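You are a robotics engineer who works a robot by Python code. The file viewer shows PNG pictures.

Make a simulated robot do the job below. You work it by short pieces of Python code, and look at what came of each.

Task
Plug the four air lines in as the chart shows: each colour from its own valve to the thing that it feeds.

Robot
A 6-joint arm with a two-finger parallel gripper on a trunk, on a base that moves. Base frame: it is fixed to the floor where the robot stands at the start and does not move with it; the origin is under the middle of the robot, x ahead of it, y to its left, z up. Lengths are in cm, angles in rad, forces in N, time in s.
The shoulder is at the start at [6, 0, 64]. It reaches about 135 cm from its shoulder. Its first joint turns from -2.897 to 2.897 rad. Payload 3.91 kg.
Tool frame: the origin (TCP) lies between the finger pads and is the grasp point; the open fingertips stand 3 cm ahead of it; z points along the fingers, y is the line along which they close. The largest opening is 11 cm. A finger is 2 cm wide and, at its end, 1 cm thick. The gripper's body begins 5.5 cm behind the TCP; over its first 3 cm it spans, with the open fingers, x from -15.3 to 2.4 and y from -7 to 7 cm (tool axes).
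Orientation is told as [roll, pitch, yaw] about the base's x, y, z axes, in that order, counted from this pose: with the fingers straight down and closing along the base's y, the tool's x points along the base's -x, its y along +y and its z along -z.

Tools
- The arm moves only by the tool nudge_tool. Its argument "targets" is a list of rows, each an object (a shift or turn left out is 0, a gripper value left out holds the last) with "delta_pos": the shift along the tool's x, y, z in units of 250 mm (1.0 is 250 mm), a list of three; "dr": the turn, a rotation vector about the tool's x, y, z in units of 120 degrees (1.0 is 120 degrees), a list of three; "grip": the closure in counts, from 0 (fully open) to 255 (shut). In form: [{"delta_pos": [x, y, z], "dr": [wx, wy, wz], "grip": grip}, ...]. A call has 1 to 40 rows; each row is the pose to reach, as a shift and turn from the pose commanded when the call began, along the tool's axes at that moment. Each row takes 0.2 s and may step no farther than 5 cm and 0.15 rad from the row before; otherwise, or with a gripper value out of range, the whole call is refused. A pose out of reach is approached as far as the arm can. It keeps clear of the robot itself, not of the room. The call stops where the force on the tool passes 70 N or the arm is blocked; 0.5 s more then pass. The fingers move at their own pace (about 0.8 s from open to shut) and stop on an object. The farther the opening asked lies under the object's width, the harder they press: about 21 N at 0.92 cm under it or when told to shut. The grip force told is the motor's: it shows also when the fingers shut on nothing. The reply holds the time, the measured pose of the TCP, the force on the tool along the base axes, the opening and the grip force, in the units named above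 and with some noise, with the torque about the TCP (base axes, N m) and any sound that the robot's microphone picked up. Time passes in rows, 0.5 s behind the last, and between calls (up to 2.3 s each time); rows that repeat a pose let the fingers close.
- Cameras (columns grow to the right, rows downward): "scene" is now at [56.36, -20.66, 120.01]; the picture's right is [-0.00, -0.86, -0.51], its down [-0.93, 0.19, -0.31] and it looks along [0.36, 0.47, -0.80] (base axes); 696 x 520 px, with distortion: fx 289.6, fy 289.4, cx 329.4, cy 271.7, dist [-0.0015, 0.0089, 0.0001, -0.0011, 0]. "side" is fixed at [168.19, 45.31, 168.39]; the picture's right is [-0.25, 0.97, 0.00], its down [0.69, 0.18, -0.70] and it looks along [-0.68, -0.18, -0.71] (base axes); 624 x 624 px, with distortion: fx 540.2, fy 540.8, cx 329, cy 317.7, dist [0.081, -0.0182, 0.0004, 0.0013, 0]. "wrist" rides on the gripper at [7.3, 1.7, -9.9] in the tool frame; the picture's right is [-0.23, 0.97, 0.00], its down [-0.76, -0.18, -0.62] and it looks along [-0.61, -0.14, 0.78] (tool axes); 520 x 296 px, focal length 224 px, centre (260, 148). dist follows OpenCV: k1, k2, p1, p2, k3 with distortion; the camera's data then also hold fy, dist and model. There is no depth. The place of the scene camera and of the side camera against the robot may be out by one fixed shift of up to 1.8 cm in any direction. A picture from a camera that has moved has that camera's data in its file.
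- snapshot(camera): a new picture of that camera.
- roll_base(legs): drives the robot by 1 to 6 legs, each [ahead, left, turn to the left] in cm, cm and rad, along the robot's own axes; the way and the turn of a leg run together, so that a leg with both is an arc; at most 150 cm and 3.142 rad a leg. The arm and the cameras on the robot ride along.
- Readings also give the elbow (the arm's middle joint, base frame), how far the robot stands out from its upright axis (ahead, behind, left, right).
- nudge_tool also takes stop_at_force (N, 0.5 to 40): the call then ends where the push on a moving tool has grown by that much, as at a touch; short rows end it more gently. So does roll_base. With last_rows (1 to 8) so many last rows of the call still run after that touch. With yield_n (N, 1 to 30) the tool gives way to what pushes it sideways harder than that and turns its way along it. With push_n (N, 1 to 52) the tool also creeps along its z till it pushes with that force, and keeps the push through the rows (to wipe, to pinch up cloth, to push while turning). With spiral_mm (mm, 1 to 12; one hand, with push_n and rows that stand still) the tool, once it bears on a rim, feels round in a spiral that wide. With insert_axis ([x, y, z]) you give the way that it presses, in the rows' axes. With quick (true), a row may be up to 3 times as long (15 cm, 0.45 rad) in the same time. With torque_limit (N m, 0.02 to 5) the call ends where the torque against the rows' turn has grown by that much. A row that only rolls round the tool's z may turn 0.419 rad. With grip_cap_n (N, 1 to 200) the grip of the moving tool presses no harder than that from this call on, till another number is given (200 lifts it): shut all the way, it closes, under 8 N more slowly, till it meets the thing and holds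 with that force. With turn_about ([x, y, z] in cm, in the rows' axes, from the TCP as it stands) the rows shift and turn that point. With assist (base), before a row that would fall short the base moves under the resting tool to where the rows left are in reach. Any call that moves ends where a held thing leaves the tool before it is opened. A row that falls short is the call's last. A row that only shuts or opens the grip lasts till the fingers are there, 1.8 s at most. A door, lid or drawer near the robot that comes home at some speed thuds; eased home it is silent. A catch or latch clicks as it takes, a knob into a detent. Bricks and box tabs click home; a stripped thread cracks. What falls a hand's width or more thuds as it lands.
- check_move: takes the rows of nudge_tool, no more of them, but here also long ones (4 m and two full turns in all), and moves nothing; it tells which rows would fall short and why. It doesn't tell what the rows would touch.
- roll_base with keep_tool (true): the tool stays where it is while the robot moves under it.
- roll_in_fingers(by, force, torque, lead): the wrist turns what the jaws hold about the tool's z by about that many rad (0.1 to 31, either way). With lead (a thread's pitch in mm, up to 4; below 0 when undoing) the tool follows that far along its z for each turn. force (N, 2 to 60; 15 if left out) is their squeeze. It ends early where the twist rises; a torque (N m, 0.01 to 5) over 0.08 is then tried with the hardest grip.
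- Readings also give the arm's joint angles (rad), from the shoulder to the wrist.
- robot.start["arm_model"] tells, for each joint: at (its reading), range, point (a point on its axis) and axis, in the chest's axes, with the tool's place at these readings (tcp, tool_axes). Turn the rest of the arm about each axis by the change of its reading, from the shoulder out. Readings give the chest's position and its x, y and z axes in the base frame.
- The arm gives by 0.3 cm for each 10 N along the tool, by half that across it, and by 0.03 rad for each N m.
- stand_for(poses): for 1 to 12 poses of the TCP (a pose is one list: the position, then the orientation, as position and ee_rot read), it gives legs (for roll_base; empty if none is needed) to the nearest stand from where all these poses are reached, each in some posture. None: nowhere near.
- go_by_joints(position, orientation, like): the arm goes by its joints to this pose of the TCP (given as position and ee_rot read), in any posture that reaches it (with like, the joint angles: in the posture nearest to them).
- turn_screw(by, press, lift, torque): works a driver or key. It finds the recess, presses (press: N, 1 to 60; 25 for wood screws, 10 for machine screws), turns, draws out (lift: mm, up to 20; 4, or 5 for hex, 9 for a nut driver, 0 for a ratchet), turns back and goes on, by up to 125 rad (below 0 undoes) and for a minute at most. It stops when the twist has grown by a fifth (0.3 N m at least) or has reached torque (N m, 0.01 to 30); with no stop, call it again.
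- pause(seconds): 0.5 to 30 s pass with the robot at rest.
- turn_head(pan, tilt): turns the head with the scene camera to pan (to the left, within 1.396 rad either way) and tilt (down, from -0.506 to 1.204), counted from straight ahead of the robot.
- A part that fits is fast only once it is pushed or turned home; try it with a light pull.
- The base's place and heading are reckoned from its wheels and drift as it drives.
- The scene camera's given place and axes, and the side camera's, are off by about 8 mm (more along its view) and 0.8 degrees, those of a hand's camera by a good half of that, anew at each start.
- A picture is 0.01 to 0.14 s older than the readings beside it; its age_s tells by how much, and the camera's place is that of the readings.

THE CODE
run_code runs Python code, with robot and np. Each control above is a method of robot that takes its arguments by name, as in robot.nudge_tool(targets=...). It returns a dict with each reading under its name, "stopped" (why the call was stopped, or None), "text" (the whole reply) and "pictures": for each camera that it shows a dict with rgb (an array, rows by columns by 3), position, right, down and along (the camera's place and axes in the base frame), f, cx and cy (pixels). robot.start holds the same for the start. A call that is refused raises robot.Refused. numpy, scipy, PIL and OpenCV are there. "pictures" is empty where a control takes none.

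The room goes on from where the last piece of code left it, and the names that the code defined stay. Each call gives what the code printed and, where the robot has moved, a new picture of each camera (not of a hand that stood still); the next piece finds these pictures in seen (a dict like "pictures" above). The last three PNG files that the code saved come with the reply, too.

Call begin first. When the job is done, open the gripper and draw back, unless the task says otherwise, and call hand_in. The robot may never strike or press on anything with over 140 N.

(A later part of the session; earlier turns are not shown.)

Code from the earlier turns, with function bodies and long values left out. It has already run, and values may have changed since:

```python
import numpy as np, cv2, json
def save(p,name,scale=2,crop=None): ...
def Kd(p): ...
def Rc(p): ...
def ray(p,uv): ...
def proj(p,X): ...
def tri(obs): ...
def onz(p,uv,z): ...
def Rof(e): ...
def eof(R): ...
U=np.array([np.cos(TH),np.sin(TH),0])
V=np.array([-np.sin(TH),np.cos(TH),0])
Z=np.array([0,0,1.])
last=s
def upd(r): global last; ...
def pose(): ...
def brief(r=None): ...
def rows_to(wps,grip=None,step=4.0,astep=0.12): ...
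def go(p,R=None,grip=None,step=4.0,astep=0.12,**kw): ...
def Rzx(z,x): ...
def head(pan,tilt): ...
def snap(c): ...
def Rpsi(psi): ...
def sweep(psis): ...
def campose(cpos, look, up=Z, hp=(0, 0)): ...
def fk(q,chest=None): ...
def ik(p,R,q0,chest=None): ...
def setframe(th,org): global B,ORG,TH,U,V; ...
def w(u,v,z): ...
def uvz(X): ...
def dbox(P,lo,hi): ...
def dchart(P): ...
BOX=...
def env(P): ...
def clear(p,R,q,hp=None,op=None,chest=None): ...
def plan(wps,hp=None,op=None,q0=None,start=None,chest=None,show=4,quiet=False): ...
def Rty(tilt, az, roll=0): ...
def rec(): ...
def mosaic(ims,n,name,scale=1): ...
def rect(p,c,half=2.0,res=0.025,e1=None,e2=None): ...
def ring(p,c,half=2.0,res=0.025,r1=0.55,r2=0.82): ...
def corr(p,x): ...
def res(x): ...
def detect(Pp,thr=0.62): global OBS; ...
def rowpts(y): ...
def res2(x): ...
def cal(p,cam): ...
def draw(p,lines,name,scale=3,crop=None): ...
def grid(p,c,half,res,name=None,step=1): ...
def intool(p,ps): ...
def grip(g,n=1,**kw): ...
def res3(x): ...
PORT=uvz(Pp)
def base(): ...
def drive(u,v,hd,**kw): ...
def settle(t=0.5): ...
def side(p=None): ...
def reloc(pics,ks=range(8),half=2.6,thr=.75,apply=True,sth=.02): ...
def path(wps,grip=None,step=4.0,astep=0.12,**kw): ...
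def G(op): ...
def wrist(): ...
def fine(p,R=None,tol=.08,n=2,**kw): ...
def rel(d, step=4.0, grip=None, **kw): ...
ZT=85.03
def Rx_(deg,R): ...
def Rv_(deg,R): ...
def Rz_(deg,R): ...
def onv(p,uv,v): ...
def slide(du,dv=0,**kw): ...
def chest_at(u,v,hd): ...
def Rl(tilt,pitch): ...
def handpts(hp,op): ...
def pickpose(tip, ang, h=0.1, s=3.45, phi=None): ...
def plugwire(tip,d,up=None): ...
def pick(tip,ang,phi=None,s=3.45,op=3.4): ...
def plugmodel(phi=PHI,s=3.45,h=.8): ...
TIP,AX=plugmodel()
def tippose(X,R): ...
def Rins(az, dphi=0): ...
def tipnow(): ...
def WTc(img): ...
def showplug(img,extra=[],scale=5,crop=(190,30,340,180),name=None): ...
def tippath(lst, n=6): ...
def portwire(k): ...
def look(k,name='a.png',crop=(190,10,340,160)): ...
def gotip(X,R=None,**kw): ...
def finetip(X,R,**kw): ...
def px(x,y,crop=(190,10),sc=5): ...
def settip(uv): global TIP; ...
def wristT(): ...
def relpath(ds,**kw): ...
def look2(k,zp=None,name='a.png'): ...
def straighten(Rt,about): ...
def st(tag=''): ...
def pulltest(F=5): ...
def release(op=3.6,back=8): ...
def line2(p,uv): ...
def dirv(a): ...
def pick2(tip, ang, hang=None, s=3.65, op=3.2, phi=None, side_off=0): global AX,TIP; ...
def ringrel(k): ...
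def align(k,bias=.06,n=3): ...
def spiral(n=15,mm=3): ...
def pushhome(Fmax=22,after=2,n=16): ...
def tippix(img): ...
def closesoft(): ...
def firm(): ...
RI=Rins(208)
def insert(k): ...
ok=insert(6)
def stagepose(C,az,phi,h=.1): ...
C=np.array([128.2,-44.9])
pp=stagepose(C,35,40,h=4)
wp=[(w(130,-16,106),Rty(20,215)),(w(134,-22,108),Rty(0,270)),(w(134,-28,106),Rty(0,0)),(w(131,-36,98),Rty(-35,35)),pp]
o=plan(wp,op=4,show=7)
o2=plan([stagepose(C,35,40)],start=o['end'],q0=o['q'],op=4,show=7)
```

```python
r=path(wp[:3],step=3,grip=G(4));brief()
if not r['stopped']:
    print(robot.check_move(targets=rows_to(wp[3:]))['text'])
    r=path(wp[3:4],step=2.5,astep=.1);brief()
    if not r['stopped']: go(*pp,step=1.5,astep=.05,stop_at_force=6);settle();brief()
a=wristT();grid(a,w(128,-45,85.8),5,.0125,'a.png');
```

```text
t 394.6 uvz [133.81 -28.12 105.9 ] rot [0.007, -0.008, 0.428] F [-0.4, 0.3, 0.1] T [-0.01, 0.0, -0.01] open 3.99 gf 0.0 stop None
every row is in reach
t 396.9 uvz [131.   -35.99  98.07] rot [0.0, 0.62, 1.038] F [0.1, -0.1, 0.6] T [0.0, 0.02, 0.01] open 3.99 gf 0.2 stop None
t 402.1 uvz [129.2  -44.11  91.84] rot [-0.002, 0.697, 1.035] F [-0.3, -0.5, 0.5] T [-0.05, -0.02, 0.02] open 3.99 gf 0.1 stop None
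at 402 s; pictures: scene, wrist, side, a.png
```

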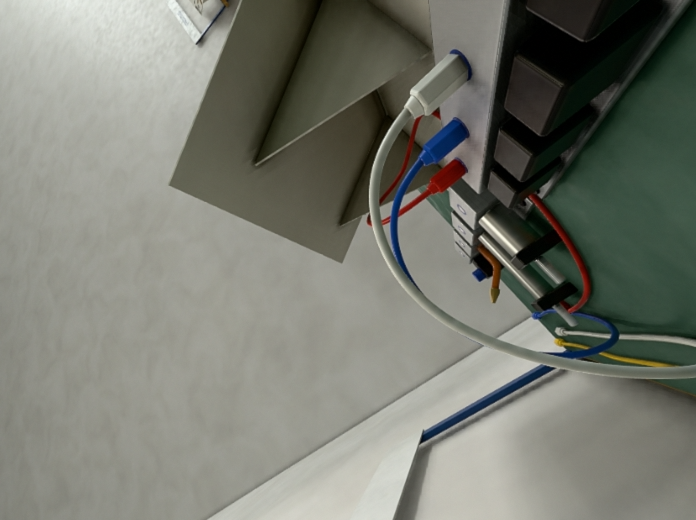

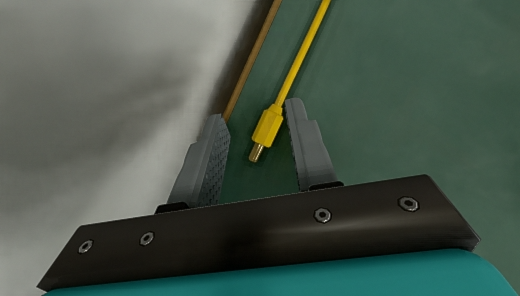

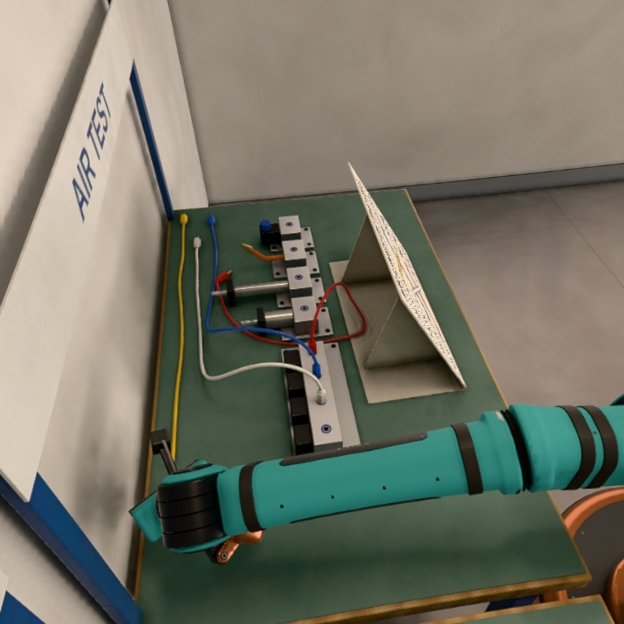

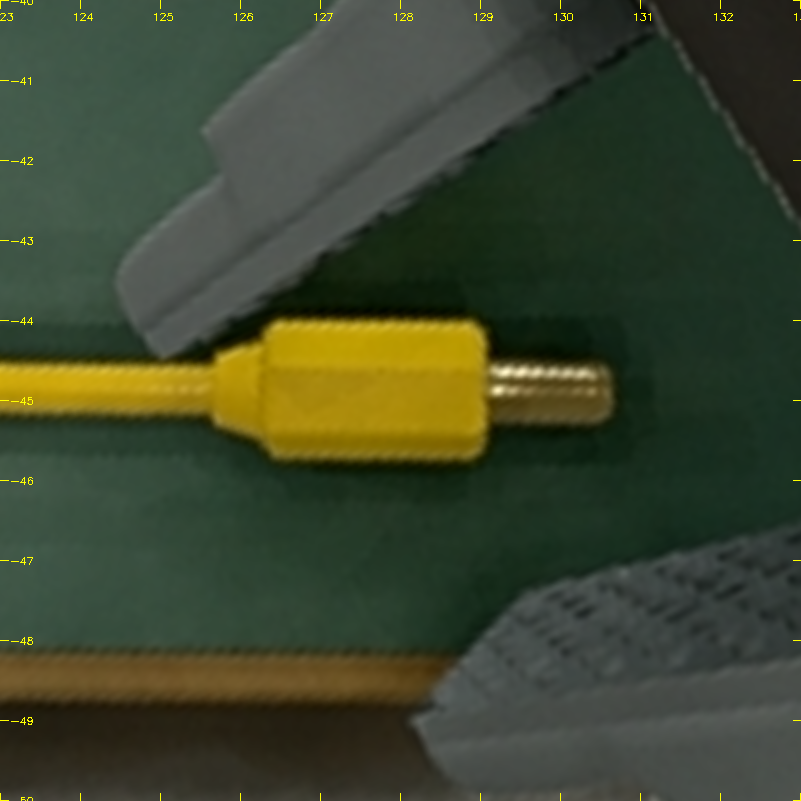

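```python
C=np.array([127.8,-44.87])
fine(*stagepose(C,35,40,1.8),n=1,step=1.5);go(*stagepose(C,35,40,.45),step=.5,stop_at_force=4);brief()
rel(-.8*Z,step=.08,stop_at_force=2.5);brief()
grip(255,3,grip_cap_n=8);settle(1);brief();i0=snap('wrist')
rel(.8*Z,step=.25);brief()
save(np.hstack([i0['rgb'][30:180,190:340],snap('wrist')['rgb'][30:180,190:340]]),'a.png',5)
```

```text
t 405.7 uvz [129.02 -44.27  88.48] rot [-0.002, 0.701, 1.036] F [0.0, 0.1, -0.2] T [0.01, 0.0, 0.0] open 3.99 gf 0.0 stop None
t 407.9 uvz [129.03 -44.25  88.03] rot [-0.002, 0.701, 1.036] F [0.3, 0.1, 0.0] T [0.02, 0.03, -0.04] open 3.99 gf 0.2 stop stopped in row 8: the force on the tool changed by as much as was asked; the commanded pose now lies on the row's line, as far along as the tool got
t 410.7 uvz [129.   -44.07  88.1 ] rot [0.006, 0.701, 1.038] F [0.6, 2.3, 3.5] T [-0.01, 0.09, -0.06] open 1.98 gf 7.0 stop None
t 411.9 uvz [128.89 -44.19  88.71] rot [0.008, 0.696, 1.04] F [0.3, -0.6, -0.3] T [0.04, -0.02, -0.02] open 1.45 gf 7.9 stop None
at 412 s; pictures: scene, wrist, side, a.png
```

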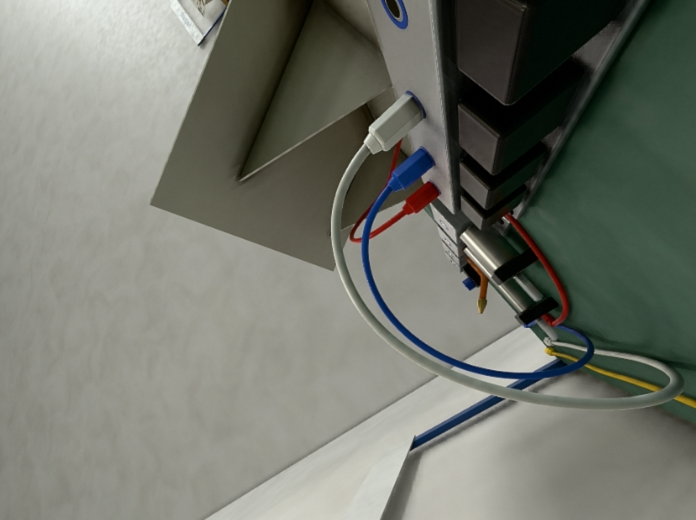

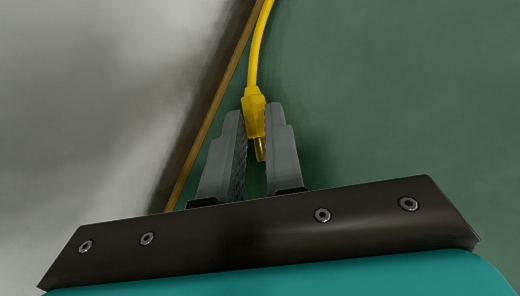

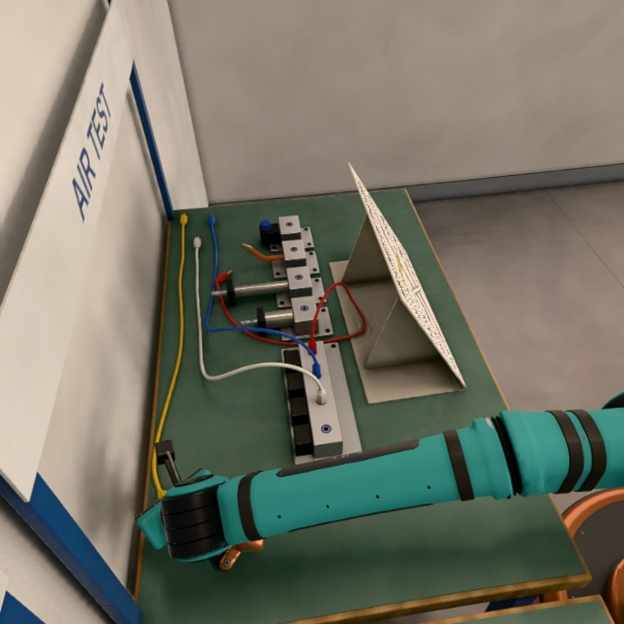

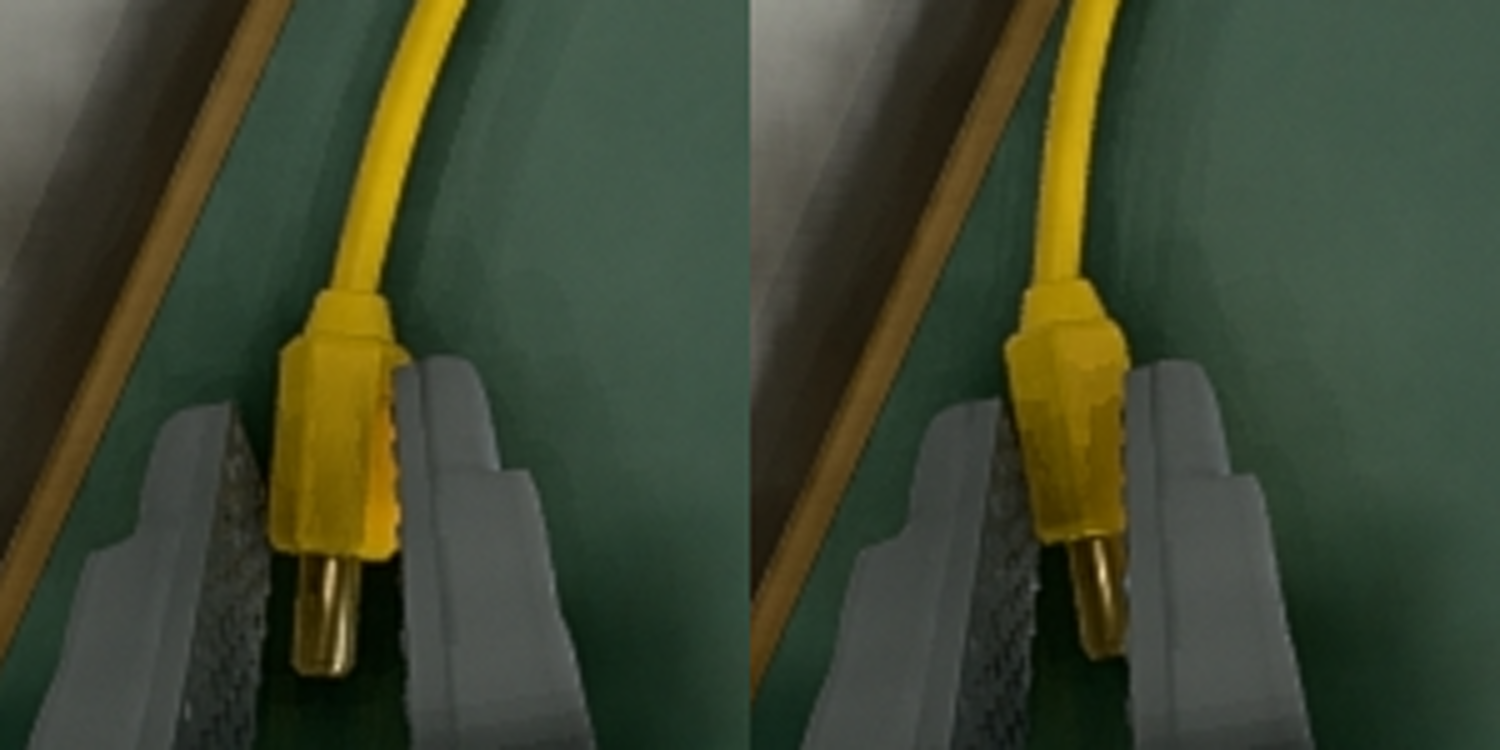

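```python
wp=[stagepose((130,-40.5),28,40,.9),stagepose((134,-36),15,40,.9),stagepose((139.5,-33),5,40,.9)]
o=plan(wp,op=2,show=6)
path(wp,step=1,astep=.05,stop_at_force=5);brief()
rel(-1*Z,step=.1,stop_at_force=2.5);brief();i0=snap('wrist')
grip(G(3.4),2);rel(5*Z,step=1.5);settle();a=wristT();grid(a,w(139,-33,85.8),5,.0125,'a.png');
```

```text
plan: lim 0.68 err 0.00 jump 0.09 [('fing-table', 0.9), ('body-post2', 3.6), ('head-table', 3.6), ('body-wall', 4.2), ('mount-table', 4.8), ('fing-wall', 5.5)] q [-0.05  0.39  0.    1.5  -0.72  1.33 -1.37]
t 421.6 uvz [140.65 -32.77  88.74] rot [-0.004, 0.7, 0.512] F [-0.1, -0.1, 0.2] T [-0.01, 0.01, -0.02] open 1.45 gf 7.7 stop None
t 423.8 uvz [140.79 -33.    88.31] rot [-0.006, 0.702, 0.511] F [1.5, -0.4, 1.8] T [-0.02, 0.04, 0.01] open 1.45 gf 7.4 stop stopped in row 8: the force on the tool changed by as much as was asked; the commanded pose now lies on the row's line, as far along as the tool got
at 427 s; pictures: scene, wrist, side, a.png
```

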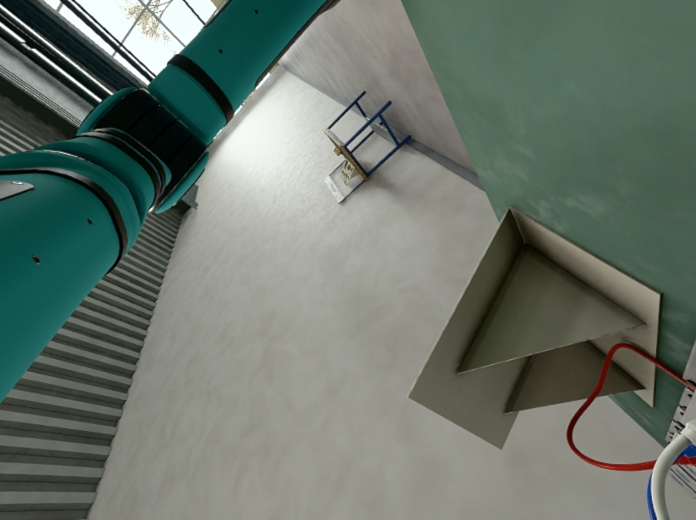

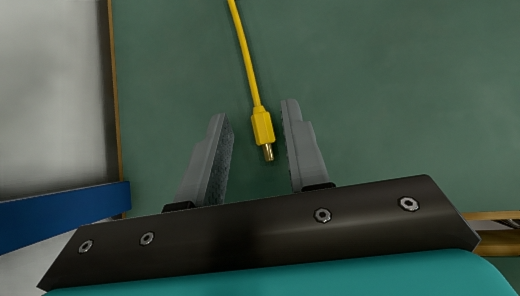

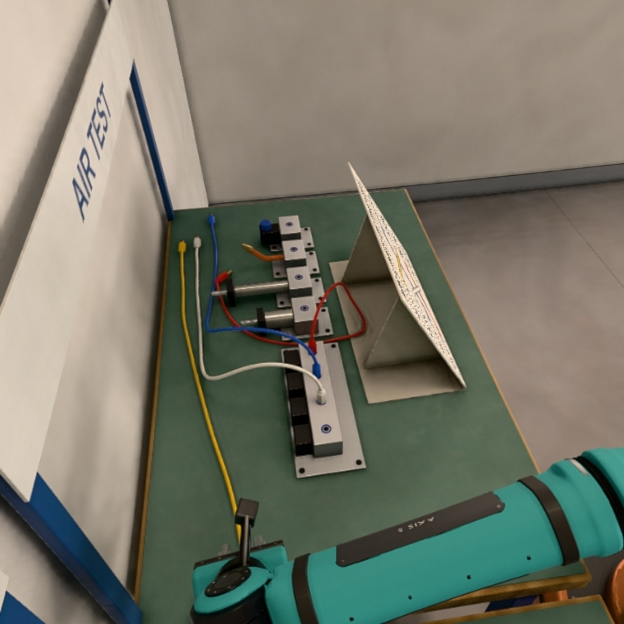

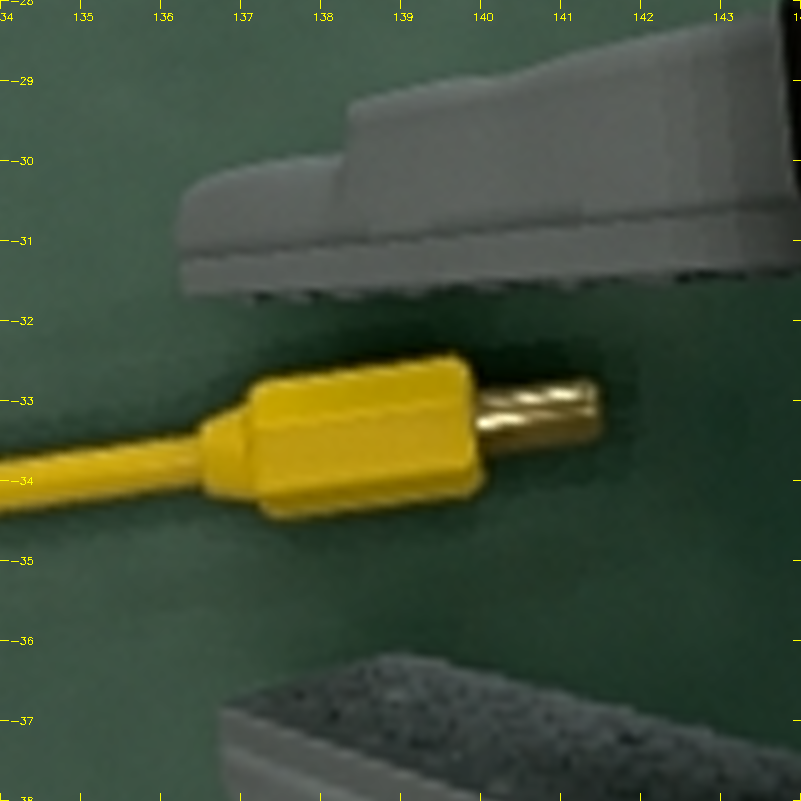

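```python
pp=pickpose((141.5,-33.1),4,h=4)
wp=[(w(139,-29,102),Rty(0,0)),(w(138,-26,104),Rty(0,270)),(w(138,-29,100),Rty(-15,190)),pp]
o=plan(wp,op=3.4,show=6);plan([pickpose((141.5,-33.1),4)],start=o['end'],q0=o['q'],op=3.4,show=6)
if o['min']>1:
    path(wp,step=3);fine(*pp,n=1);brief();a=wristT();grid(a,w(139,-33,85.8),5,.0125,'a.png');
```

```text
plan: lim 0.37 err 0.00 jump 0.10 [('fore-white2b', 2.4), ('body-white2b', 2.9), ('fing-table', 4.1), ('head-wall', 4.6), ('head-white2b', 4.8), ('fore-white2c', 6.2)] q [0.32 0.48 0.   1.31 0.68 1.64 1.16]
 plan: lim 0.40 err 0.00 jump 0.03 [('fing-table', 0.2), ('fore-white2b', 2.2), ('head-table', 2.4), ('body-white2b', 2.9), ('mount-table', 3.8), ('head-wall', 4.6)] q [0.32 0.49 0.   1.36 0.68 1.59 1.12]
t 437.8 uvz [136.85 -33.43  91.92] rot [0.0, 0.735, -2.643] F [-0.4, 0.2, 0.0] T [0.0, -0.02, 0.01] open 3.44 gf 0.0 stop None
at 438 s; pictures: scene, wrist, side, a.png
```

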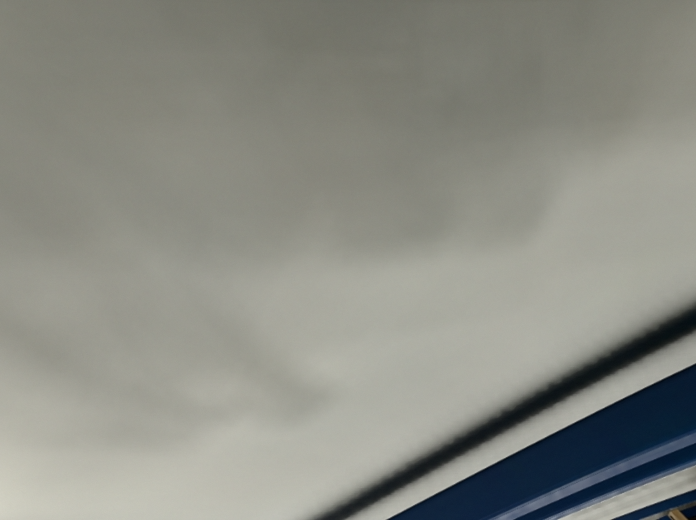

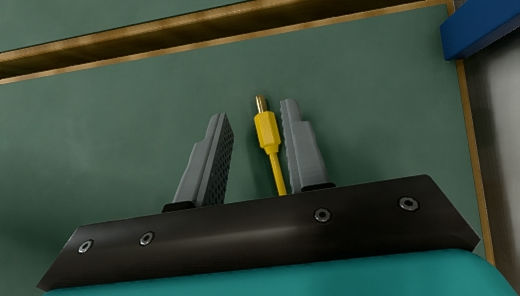

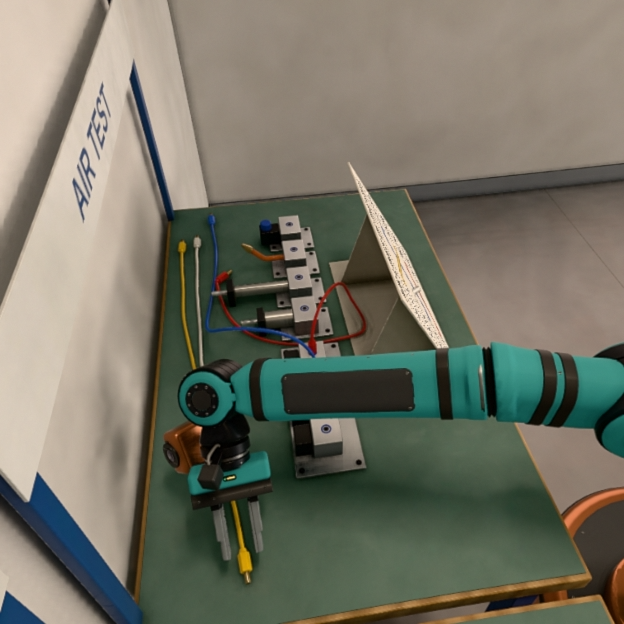

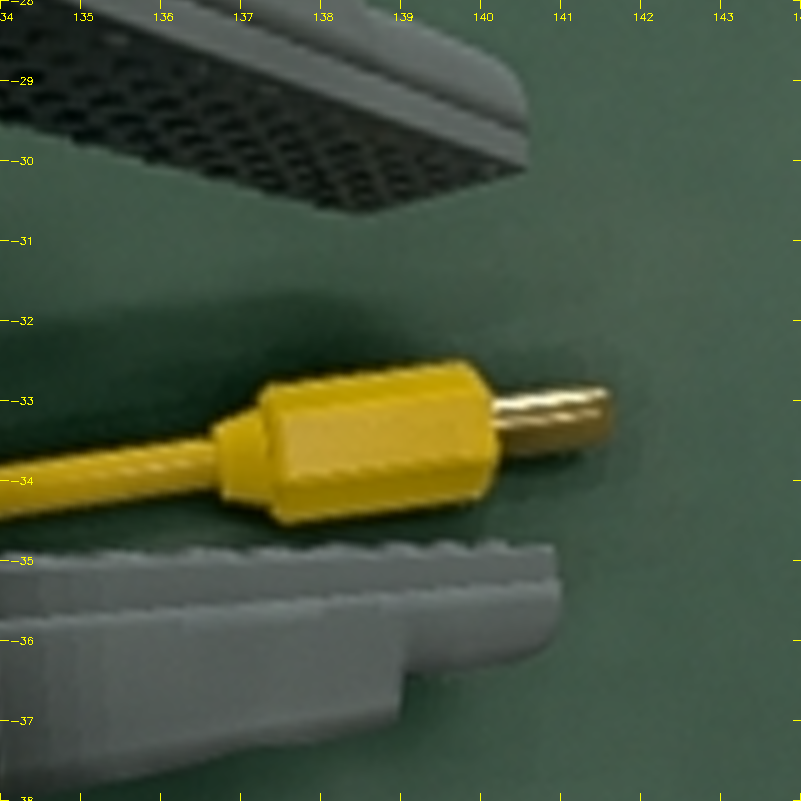

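```python
a0,ps0=pick2((141.65,-33.2),7,hang=6,op=3.0,s=3.25)
ims=[showplug(a0)]+closesoft()+firm()
mosaic(ims,4,'a.png',.52)
```

```text
t 443.6 uvz [137.17 -33.78  87.87] rot [-0.003, 0.74, -2.607] F [1.1, -0.4, 2.1] T [-0.05, -0.08, 0.0] open 3.07 gf 0.6 stop stopped in row 9: the force on the tool changed by as much as was asked; the commanded pose now lies on the row's line, as far along as the tool got
corner over bench -0.05
t 446.1 uvz [137.12 -33.75  87.91] rot [0.001, 0.74, -2.603] F [0.3, 0.4, -0.1] T [-0.02, 0.02, 0.0] open 1.65 gf 7.1 stop None
tip px [249.26937523  81.85983586]
t 447.5 uvz [137.2  -33.8   88.95] rot [0.001, 0.74, -2.602] F [0.4, 0.2, -0.6] T [0.0, -0.02, 0.0] open 1.65 gf 6.8 stop None
t 449.7 uvz [137.08 -33.89  88.78] rot [0.001, 0.74, -2.603] F [-0.2, 0.3, -0.7] T [-0.03, -0.04, -0.02] open 1.58 gf 20.9 stop None
tip px [249.23415279  81.872279  ]
at 450 s; pictures: scene, wrist, side, a.png
```

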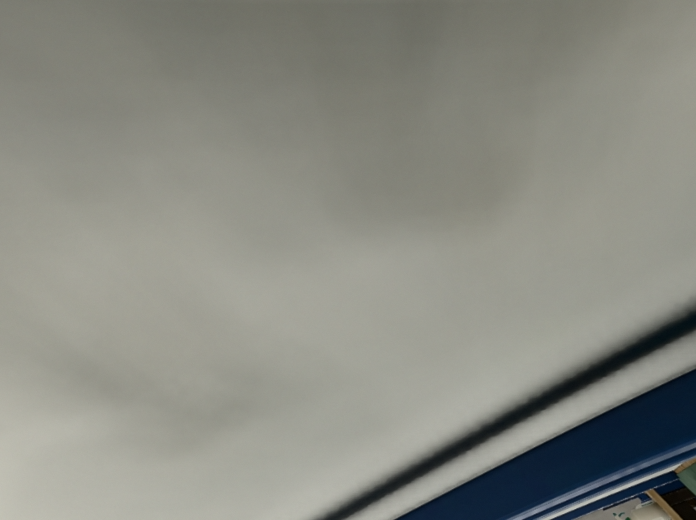

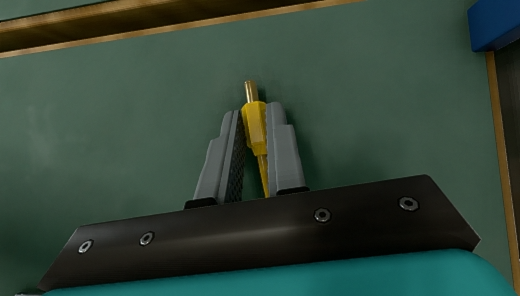

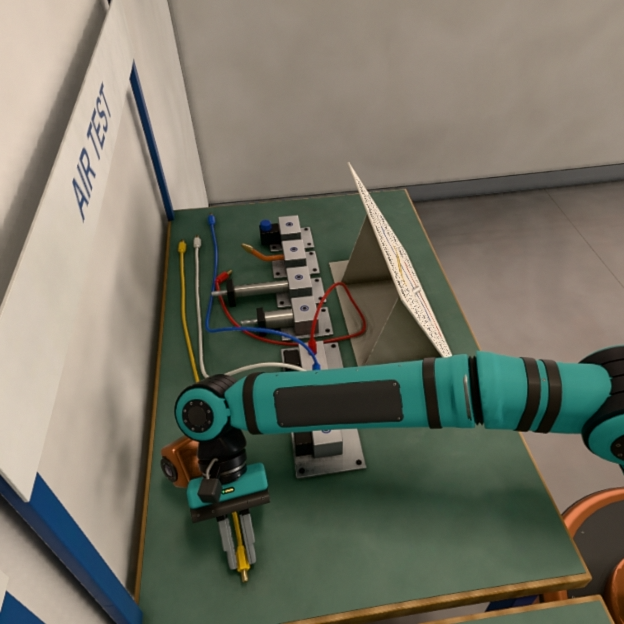

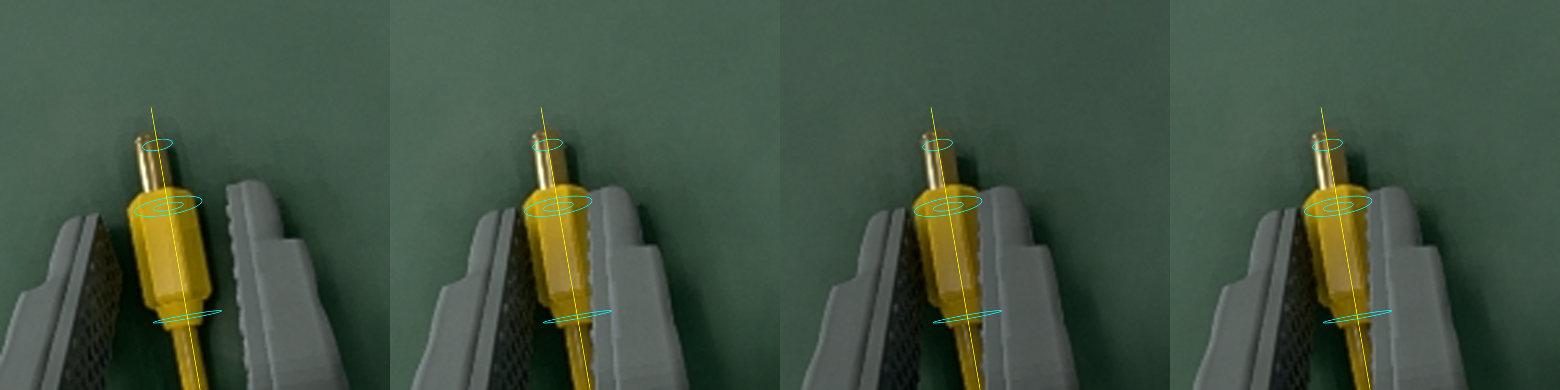

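```python
settip(np.array([249.5,81.6]))
rel(3*Z,step=.7);brief()
RI=Rins(212)
wp=tippath([(w(139,-32,96),Rty(-10,190)),(w(131,-27,97),Rins(213)),(w(123,-19.8,94),RI),(w(*PORT[7])+.9*Z,RI)])
o=plan(wp,show=6);plan([tippose(w(*PORT[7])-1.65*Z,RI)],start=o['end'],q0=o['q'],show=8)
if o['min']>1.5 and last['opening']>1.2:
    path(wp,step=1.5,astep=.07);finetip(w(*PORT[7])+.9*Z,RI,n=1);brief()
    print(tippix(snap('wrist')));ringrel(7);a=look2(7)
```

```text
tip shift [0.25 0.  ] [1.96 0.05 4.59]
t 451.4 uvz [137.2  -33.81  91.88] rot [0.001, 0.74, -2.603] F [-0.5, -0.7, 0.5] T [0.01, -0.01, -0.04] open 1.58 gf 21.2 stop None
 plan: lim 0.35 err 0.00 jump 0.11 [('fing-valves', 2.9), ('fing-white2c', 3.5), ('fing-white2b', 3.9), ('head-wall', 3.9), ('fore-white2b', 4.7), ('body-white2b', 5.2)] q [ 0.23  0.01  0.    1.9  -0.87  0.79  1.31]
 plan: lim 0.63 err 0.00 jump 0.05 [('fing-valves', 0.3), ('fing-white2c', 3.5), ('fing-table', 5.3), ('fing-white2b', 5.4), ('body-valves', 6.0), ('mount-white2b', 7.1), ('mount-white2c', 7.1), ('wcam-table', 7.3)] q [ 0.23  0.02  0.    1.93 -0.9   0.76  1.36]
t 461.7 uvz [122.65 -17.17  95.58] rot [-0.002, -0.836, -2.157] F [-0.1, -0.1, 0.2] T [0.02, -0.01, 0.02] open 1.58 gf 20.8 stop None
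[249.2521202   82.17934379]
ring [120.76 -18.32  90.12] score 0.93 ring-tip [-0.14 -0.02 -0.93]
tip [120.9  -18.31  91.05] axis [ 0.001  0.002 -1.   ]
at 462 s; pictures: scene, wrist, side, a.png
```

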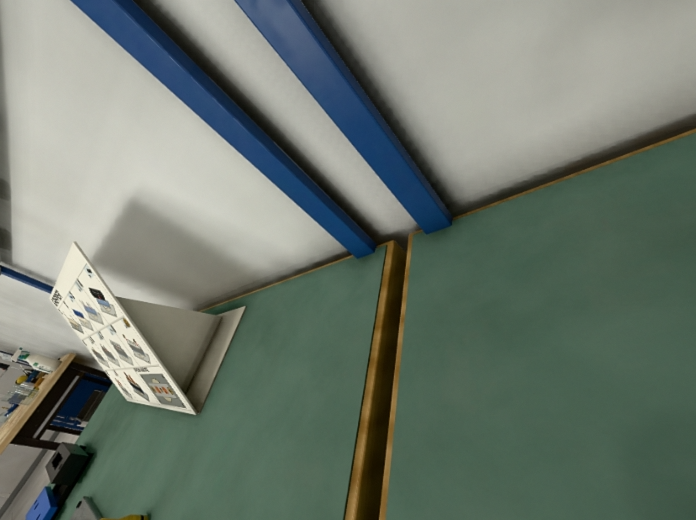

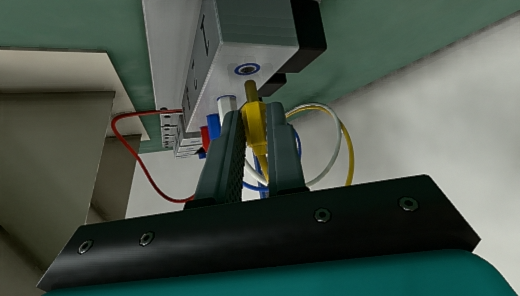

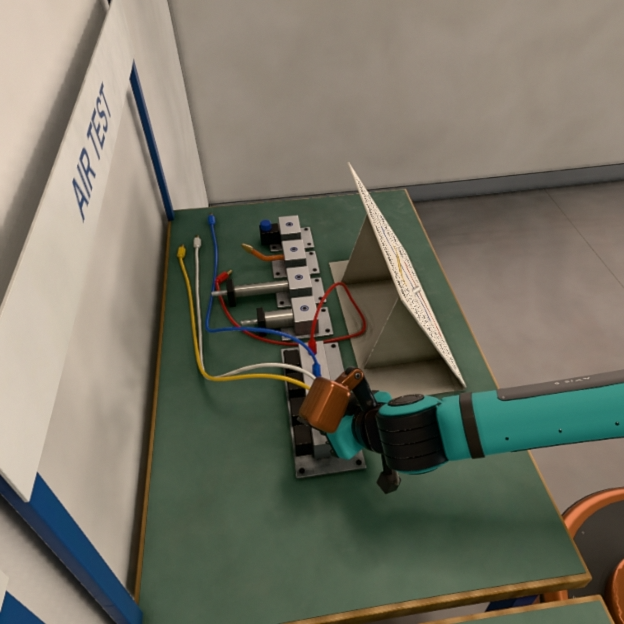

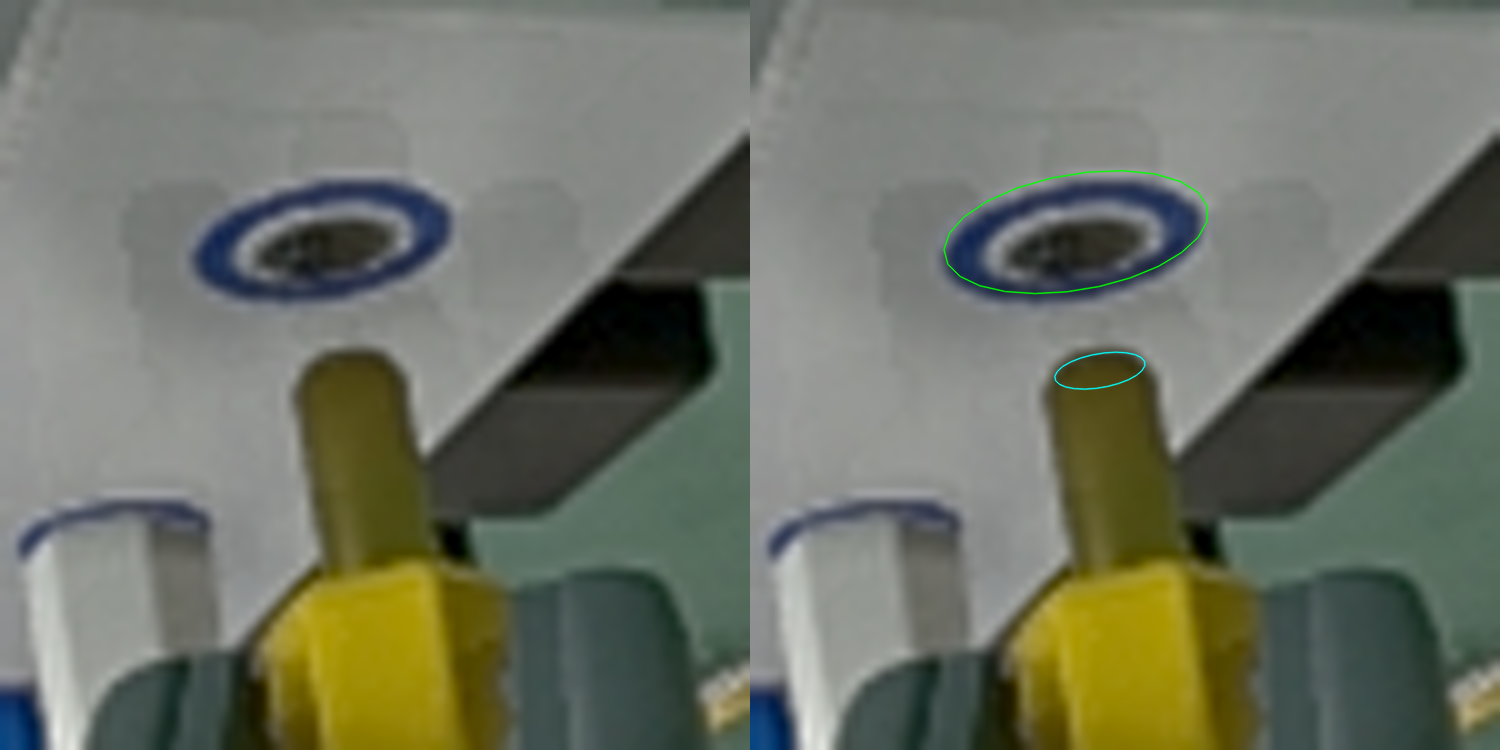

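```python
ok=insert(7);print(ok)
if ok:
    release();rel(8*Z+6*U+6*V);save(snap('side'),'c.png',3,(140,180,420,620))
```

```text
ring [120.76 -18.32  90.12] score 0.93 ring-tip [-0.14 -0.02 -0.93]
ring [120.64 -18.3   90.12] score 0.94 ring-tip [ 0.09 -0.07 -0.95]
ring [120.78 -18.37  90.12] score 0.94 ring-tip [ 0.17  0.04 -0.95]
down tip [120.67 -18.34  89.94] ax [ 0.007  0.005 -1.   ] F [1.7 0.6 0.9] T [-0.01 -0.06  0.02] op 1.58 [] stopped in row 15: the force on the tool
tip [120.67 -18.34  89.94] axis [ 0.007  0.005 -1.   ]
spiral tip [120.77 -18.33  88.86] ax [-0.031 -0.017 -0.999] F [2.1 0.3 5.6] T [ 0.01 -0.1   0.02] op 1.58 [] stopped in row 3: it sank and bears agai
['the tool went since the first touch: [0.09, 0.1, -0.76]', 'stopped in row 3: it sank and bears again, or is held from two sides; the commanded pose is now the measured one']
straight tip [120.76 -18.51  88.83] ax [-0.004 -0.001 -1.   ] F [-0.2 -1.7  1.4] T [-0.14  0.04  0.01] op 1.58 [] 
push tip [120.75 -18.51  88.83] ax [-0.007 -0.004 -1.   ] F [-1.1 -1.9  3.7] T [-0.1  0.1  0. ] op 1.58 [] 
push tip [120.76 -18.51  88.83] ax [-0.009 -0.004 -1.   ] F [-1.  -2.   7.1] T [-0.14  0.16  0.04] op 1.58 [] 
push tip [120.76 -18.5   88.83] ax [-0.014 -0.008 -1.   ] F [-2.2 -2.3 12.7] T [-0.23  0.29  0.03] op 1.58 [] 
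push tip [120.94 -18.4   88.61] ax [-0.014 -0.007 -1.   ] F [-2.3 -2.3 10. ] T [-0.21  0.25  0.01] op 1.58 [] 
push SNAP tip [120.89 -18.41  88.5 ] ax [-0.014 -0.007 -1.   ] F [-2.3 -2.7  9.6] T [-0.21  0.25  0.01] op 1.58 [] 
push tip [120.78 -18.33  88.46] ax [-0.014 -0.005 -1.   ] F [-3.1  0.6 14.3] T [-0.14  0.38 -0.01] op 1.58 [] 
push tip [120.77 -18.35  88.47] ax [-0.019 -0.01  -1.   ] F [-3.3 -2.  17.8] T [-0.19  0.37 -0.02] op 1.58 [] 
tip [120.77 -18.35  88.47] axis [-0.019 -0.01  -1.   ]
pulled tip [120.84 -18.47  88.55] ax [ 0.001  0.004 -1.   ] F [ 1.2 -0.2 -8.4] T [ 0.1  -0.2   0.04] op 1.58 [] 
eased tip [120.84 -18.47  88.55] ax [-0.005 -0.002 -1.   ] F [ 1.5 -0.2  2.7] T [-0.06  0.01  0.  ] op 1.58 [] 
True
t 491.1 uvz [127.51 -14.1   99.12] rot [-0.002, -0.841, -2.152] F [0.7, 0.3, 0.3] T [0.03, 0.0, 0.01] open 3.62 gf 0.0 stop None
at 492 s; pictures: scene, wrist, side, a.png, b.png, c.png
```

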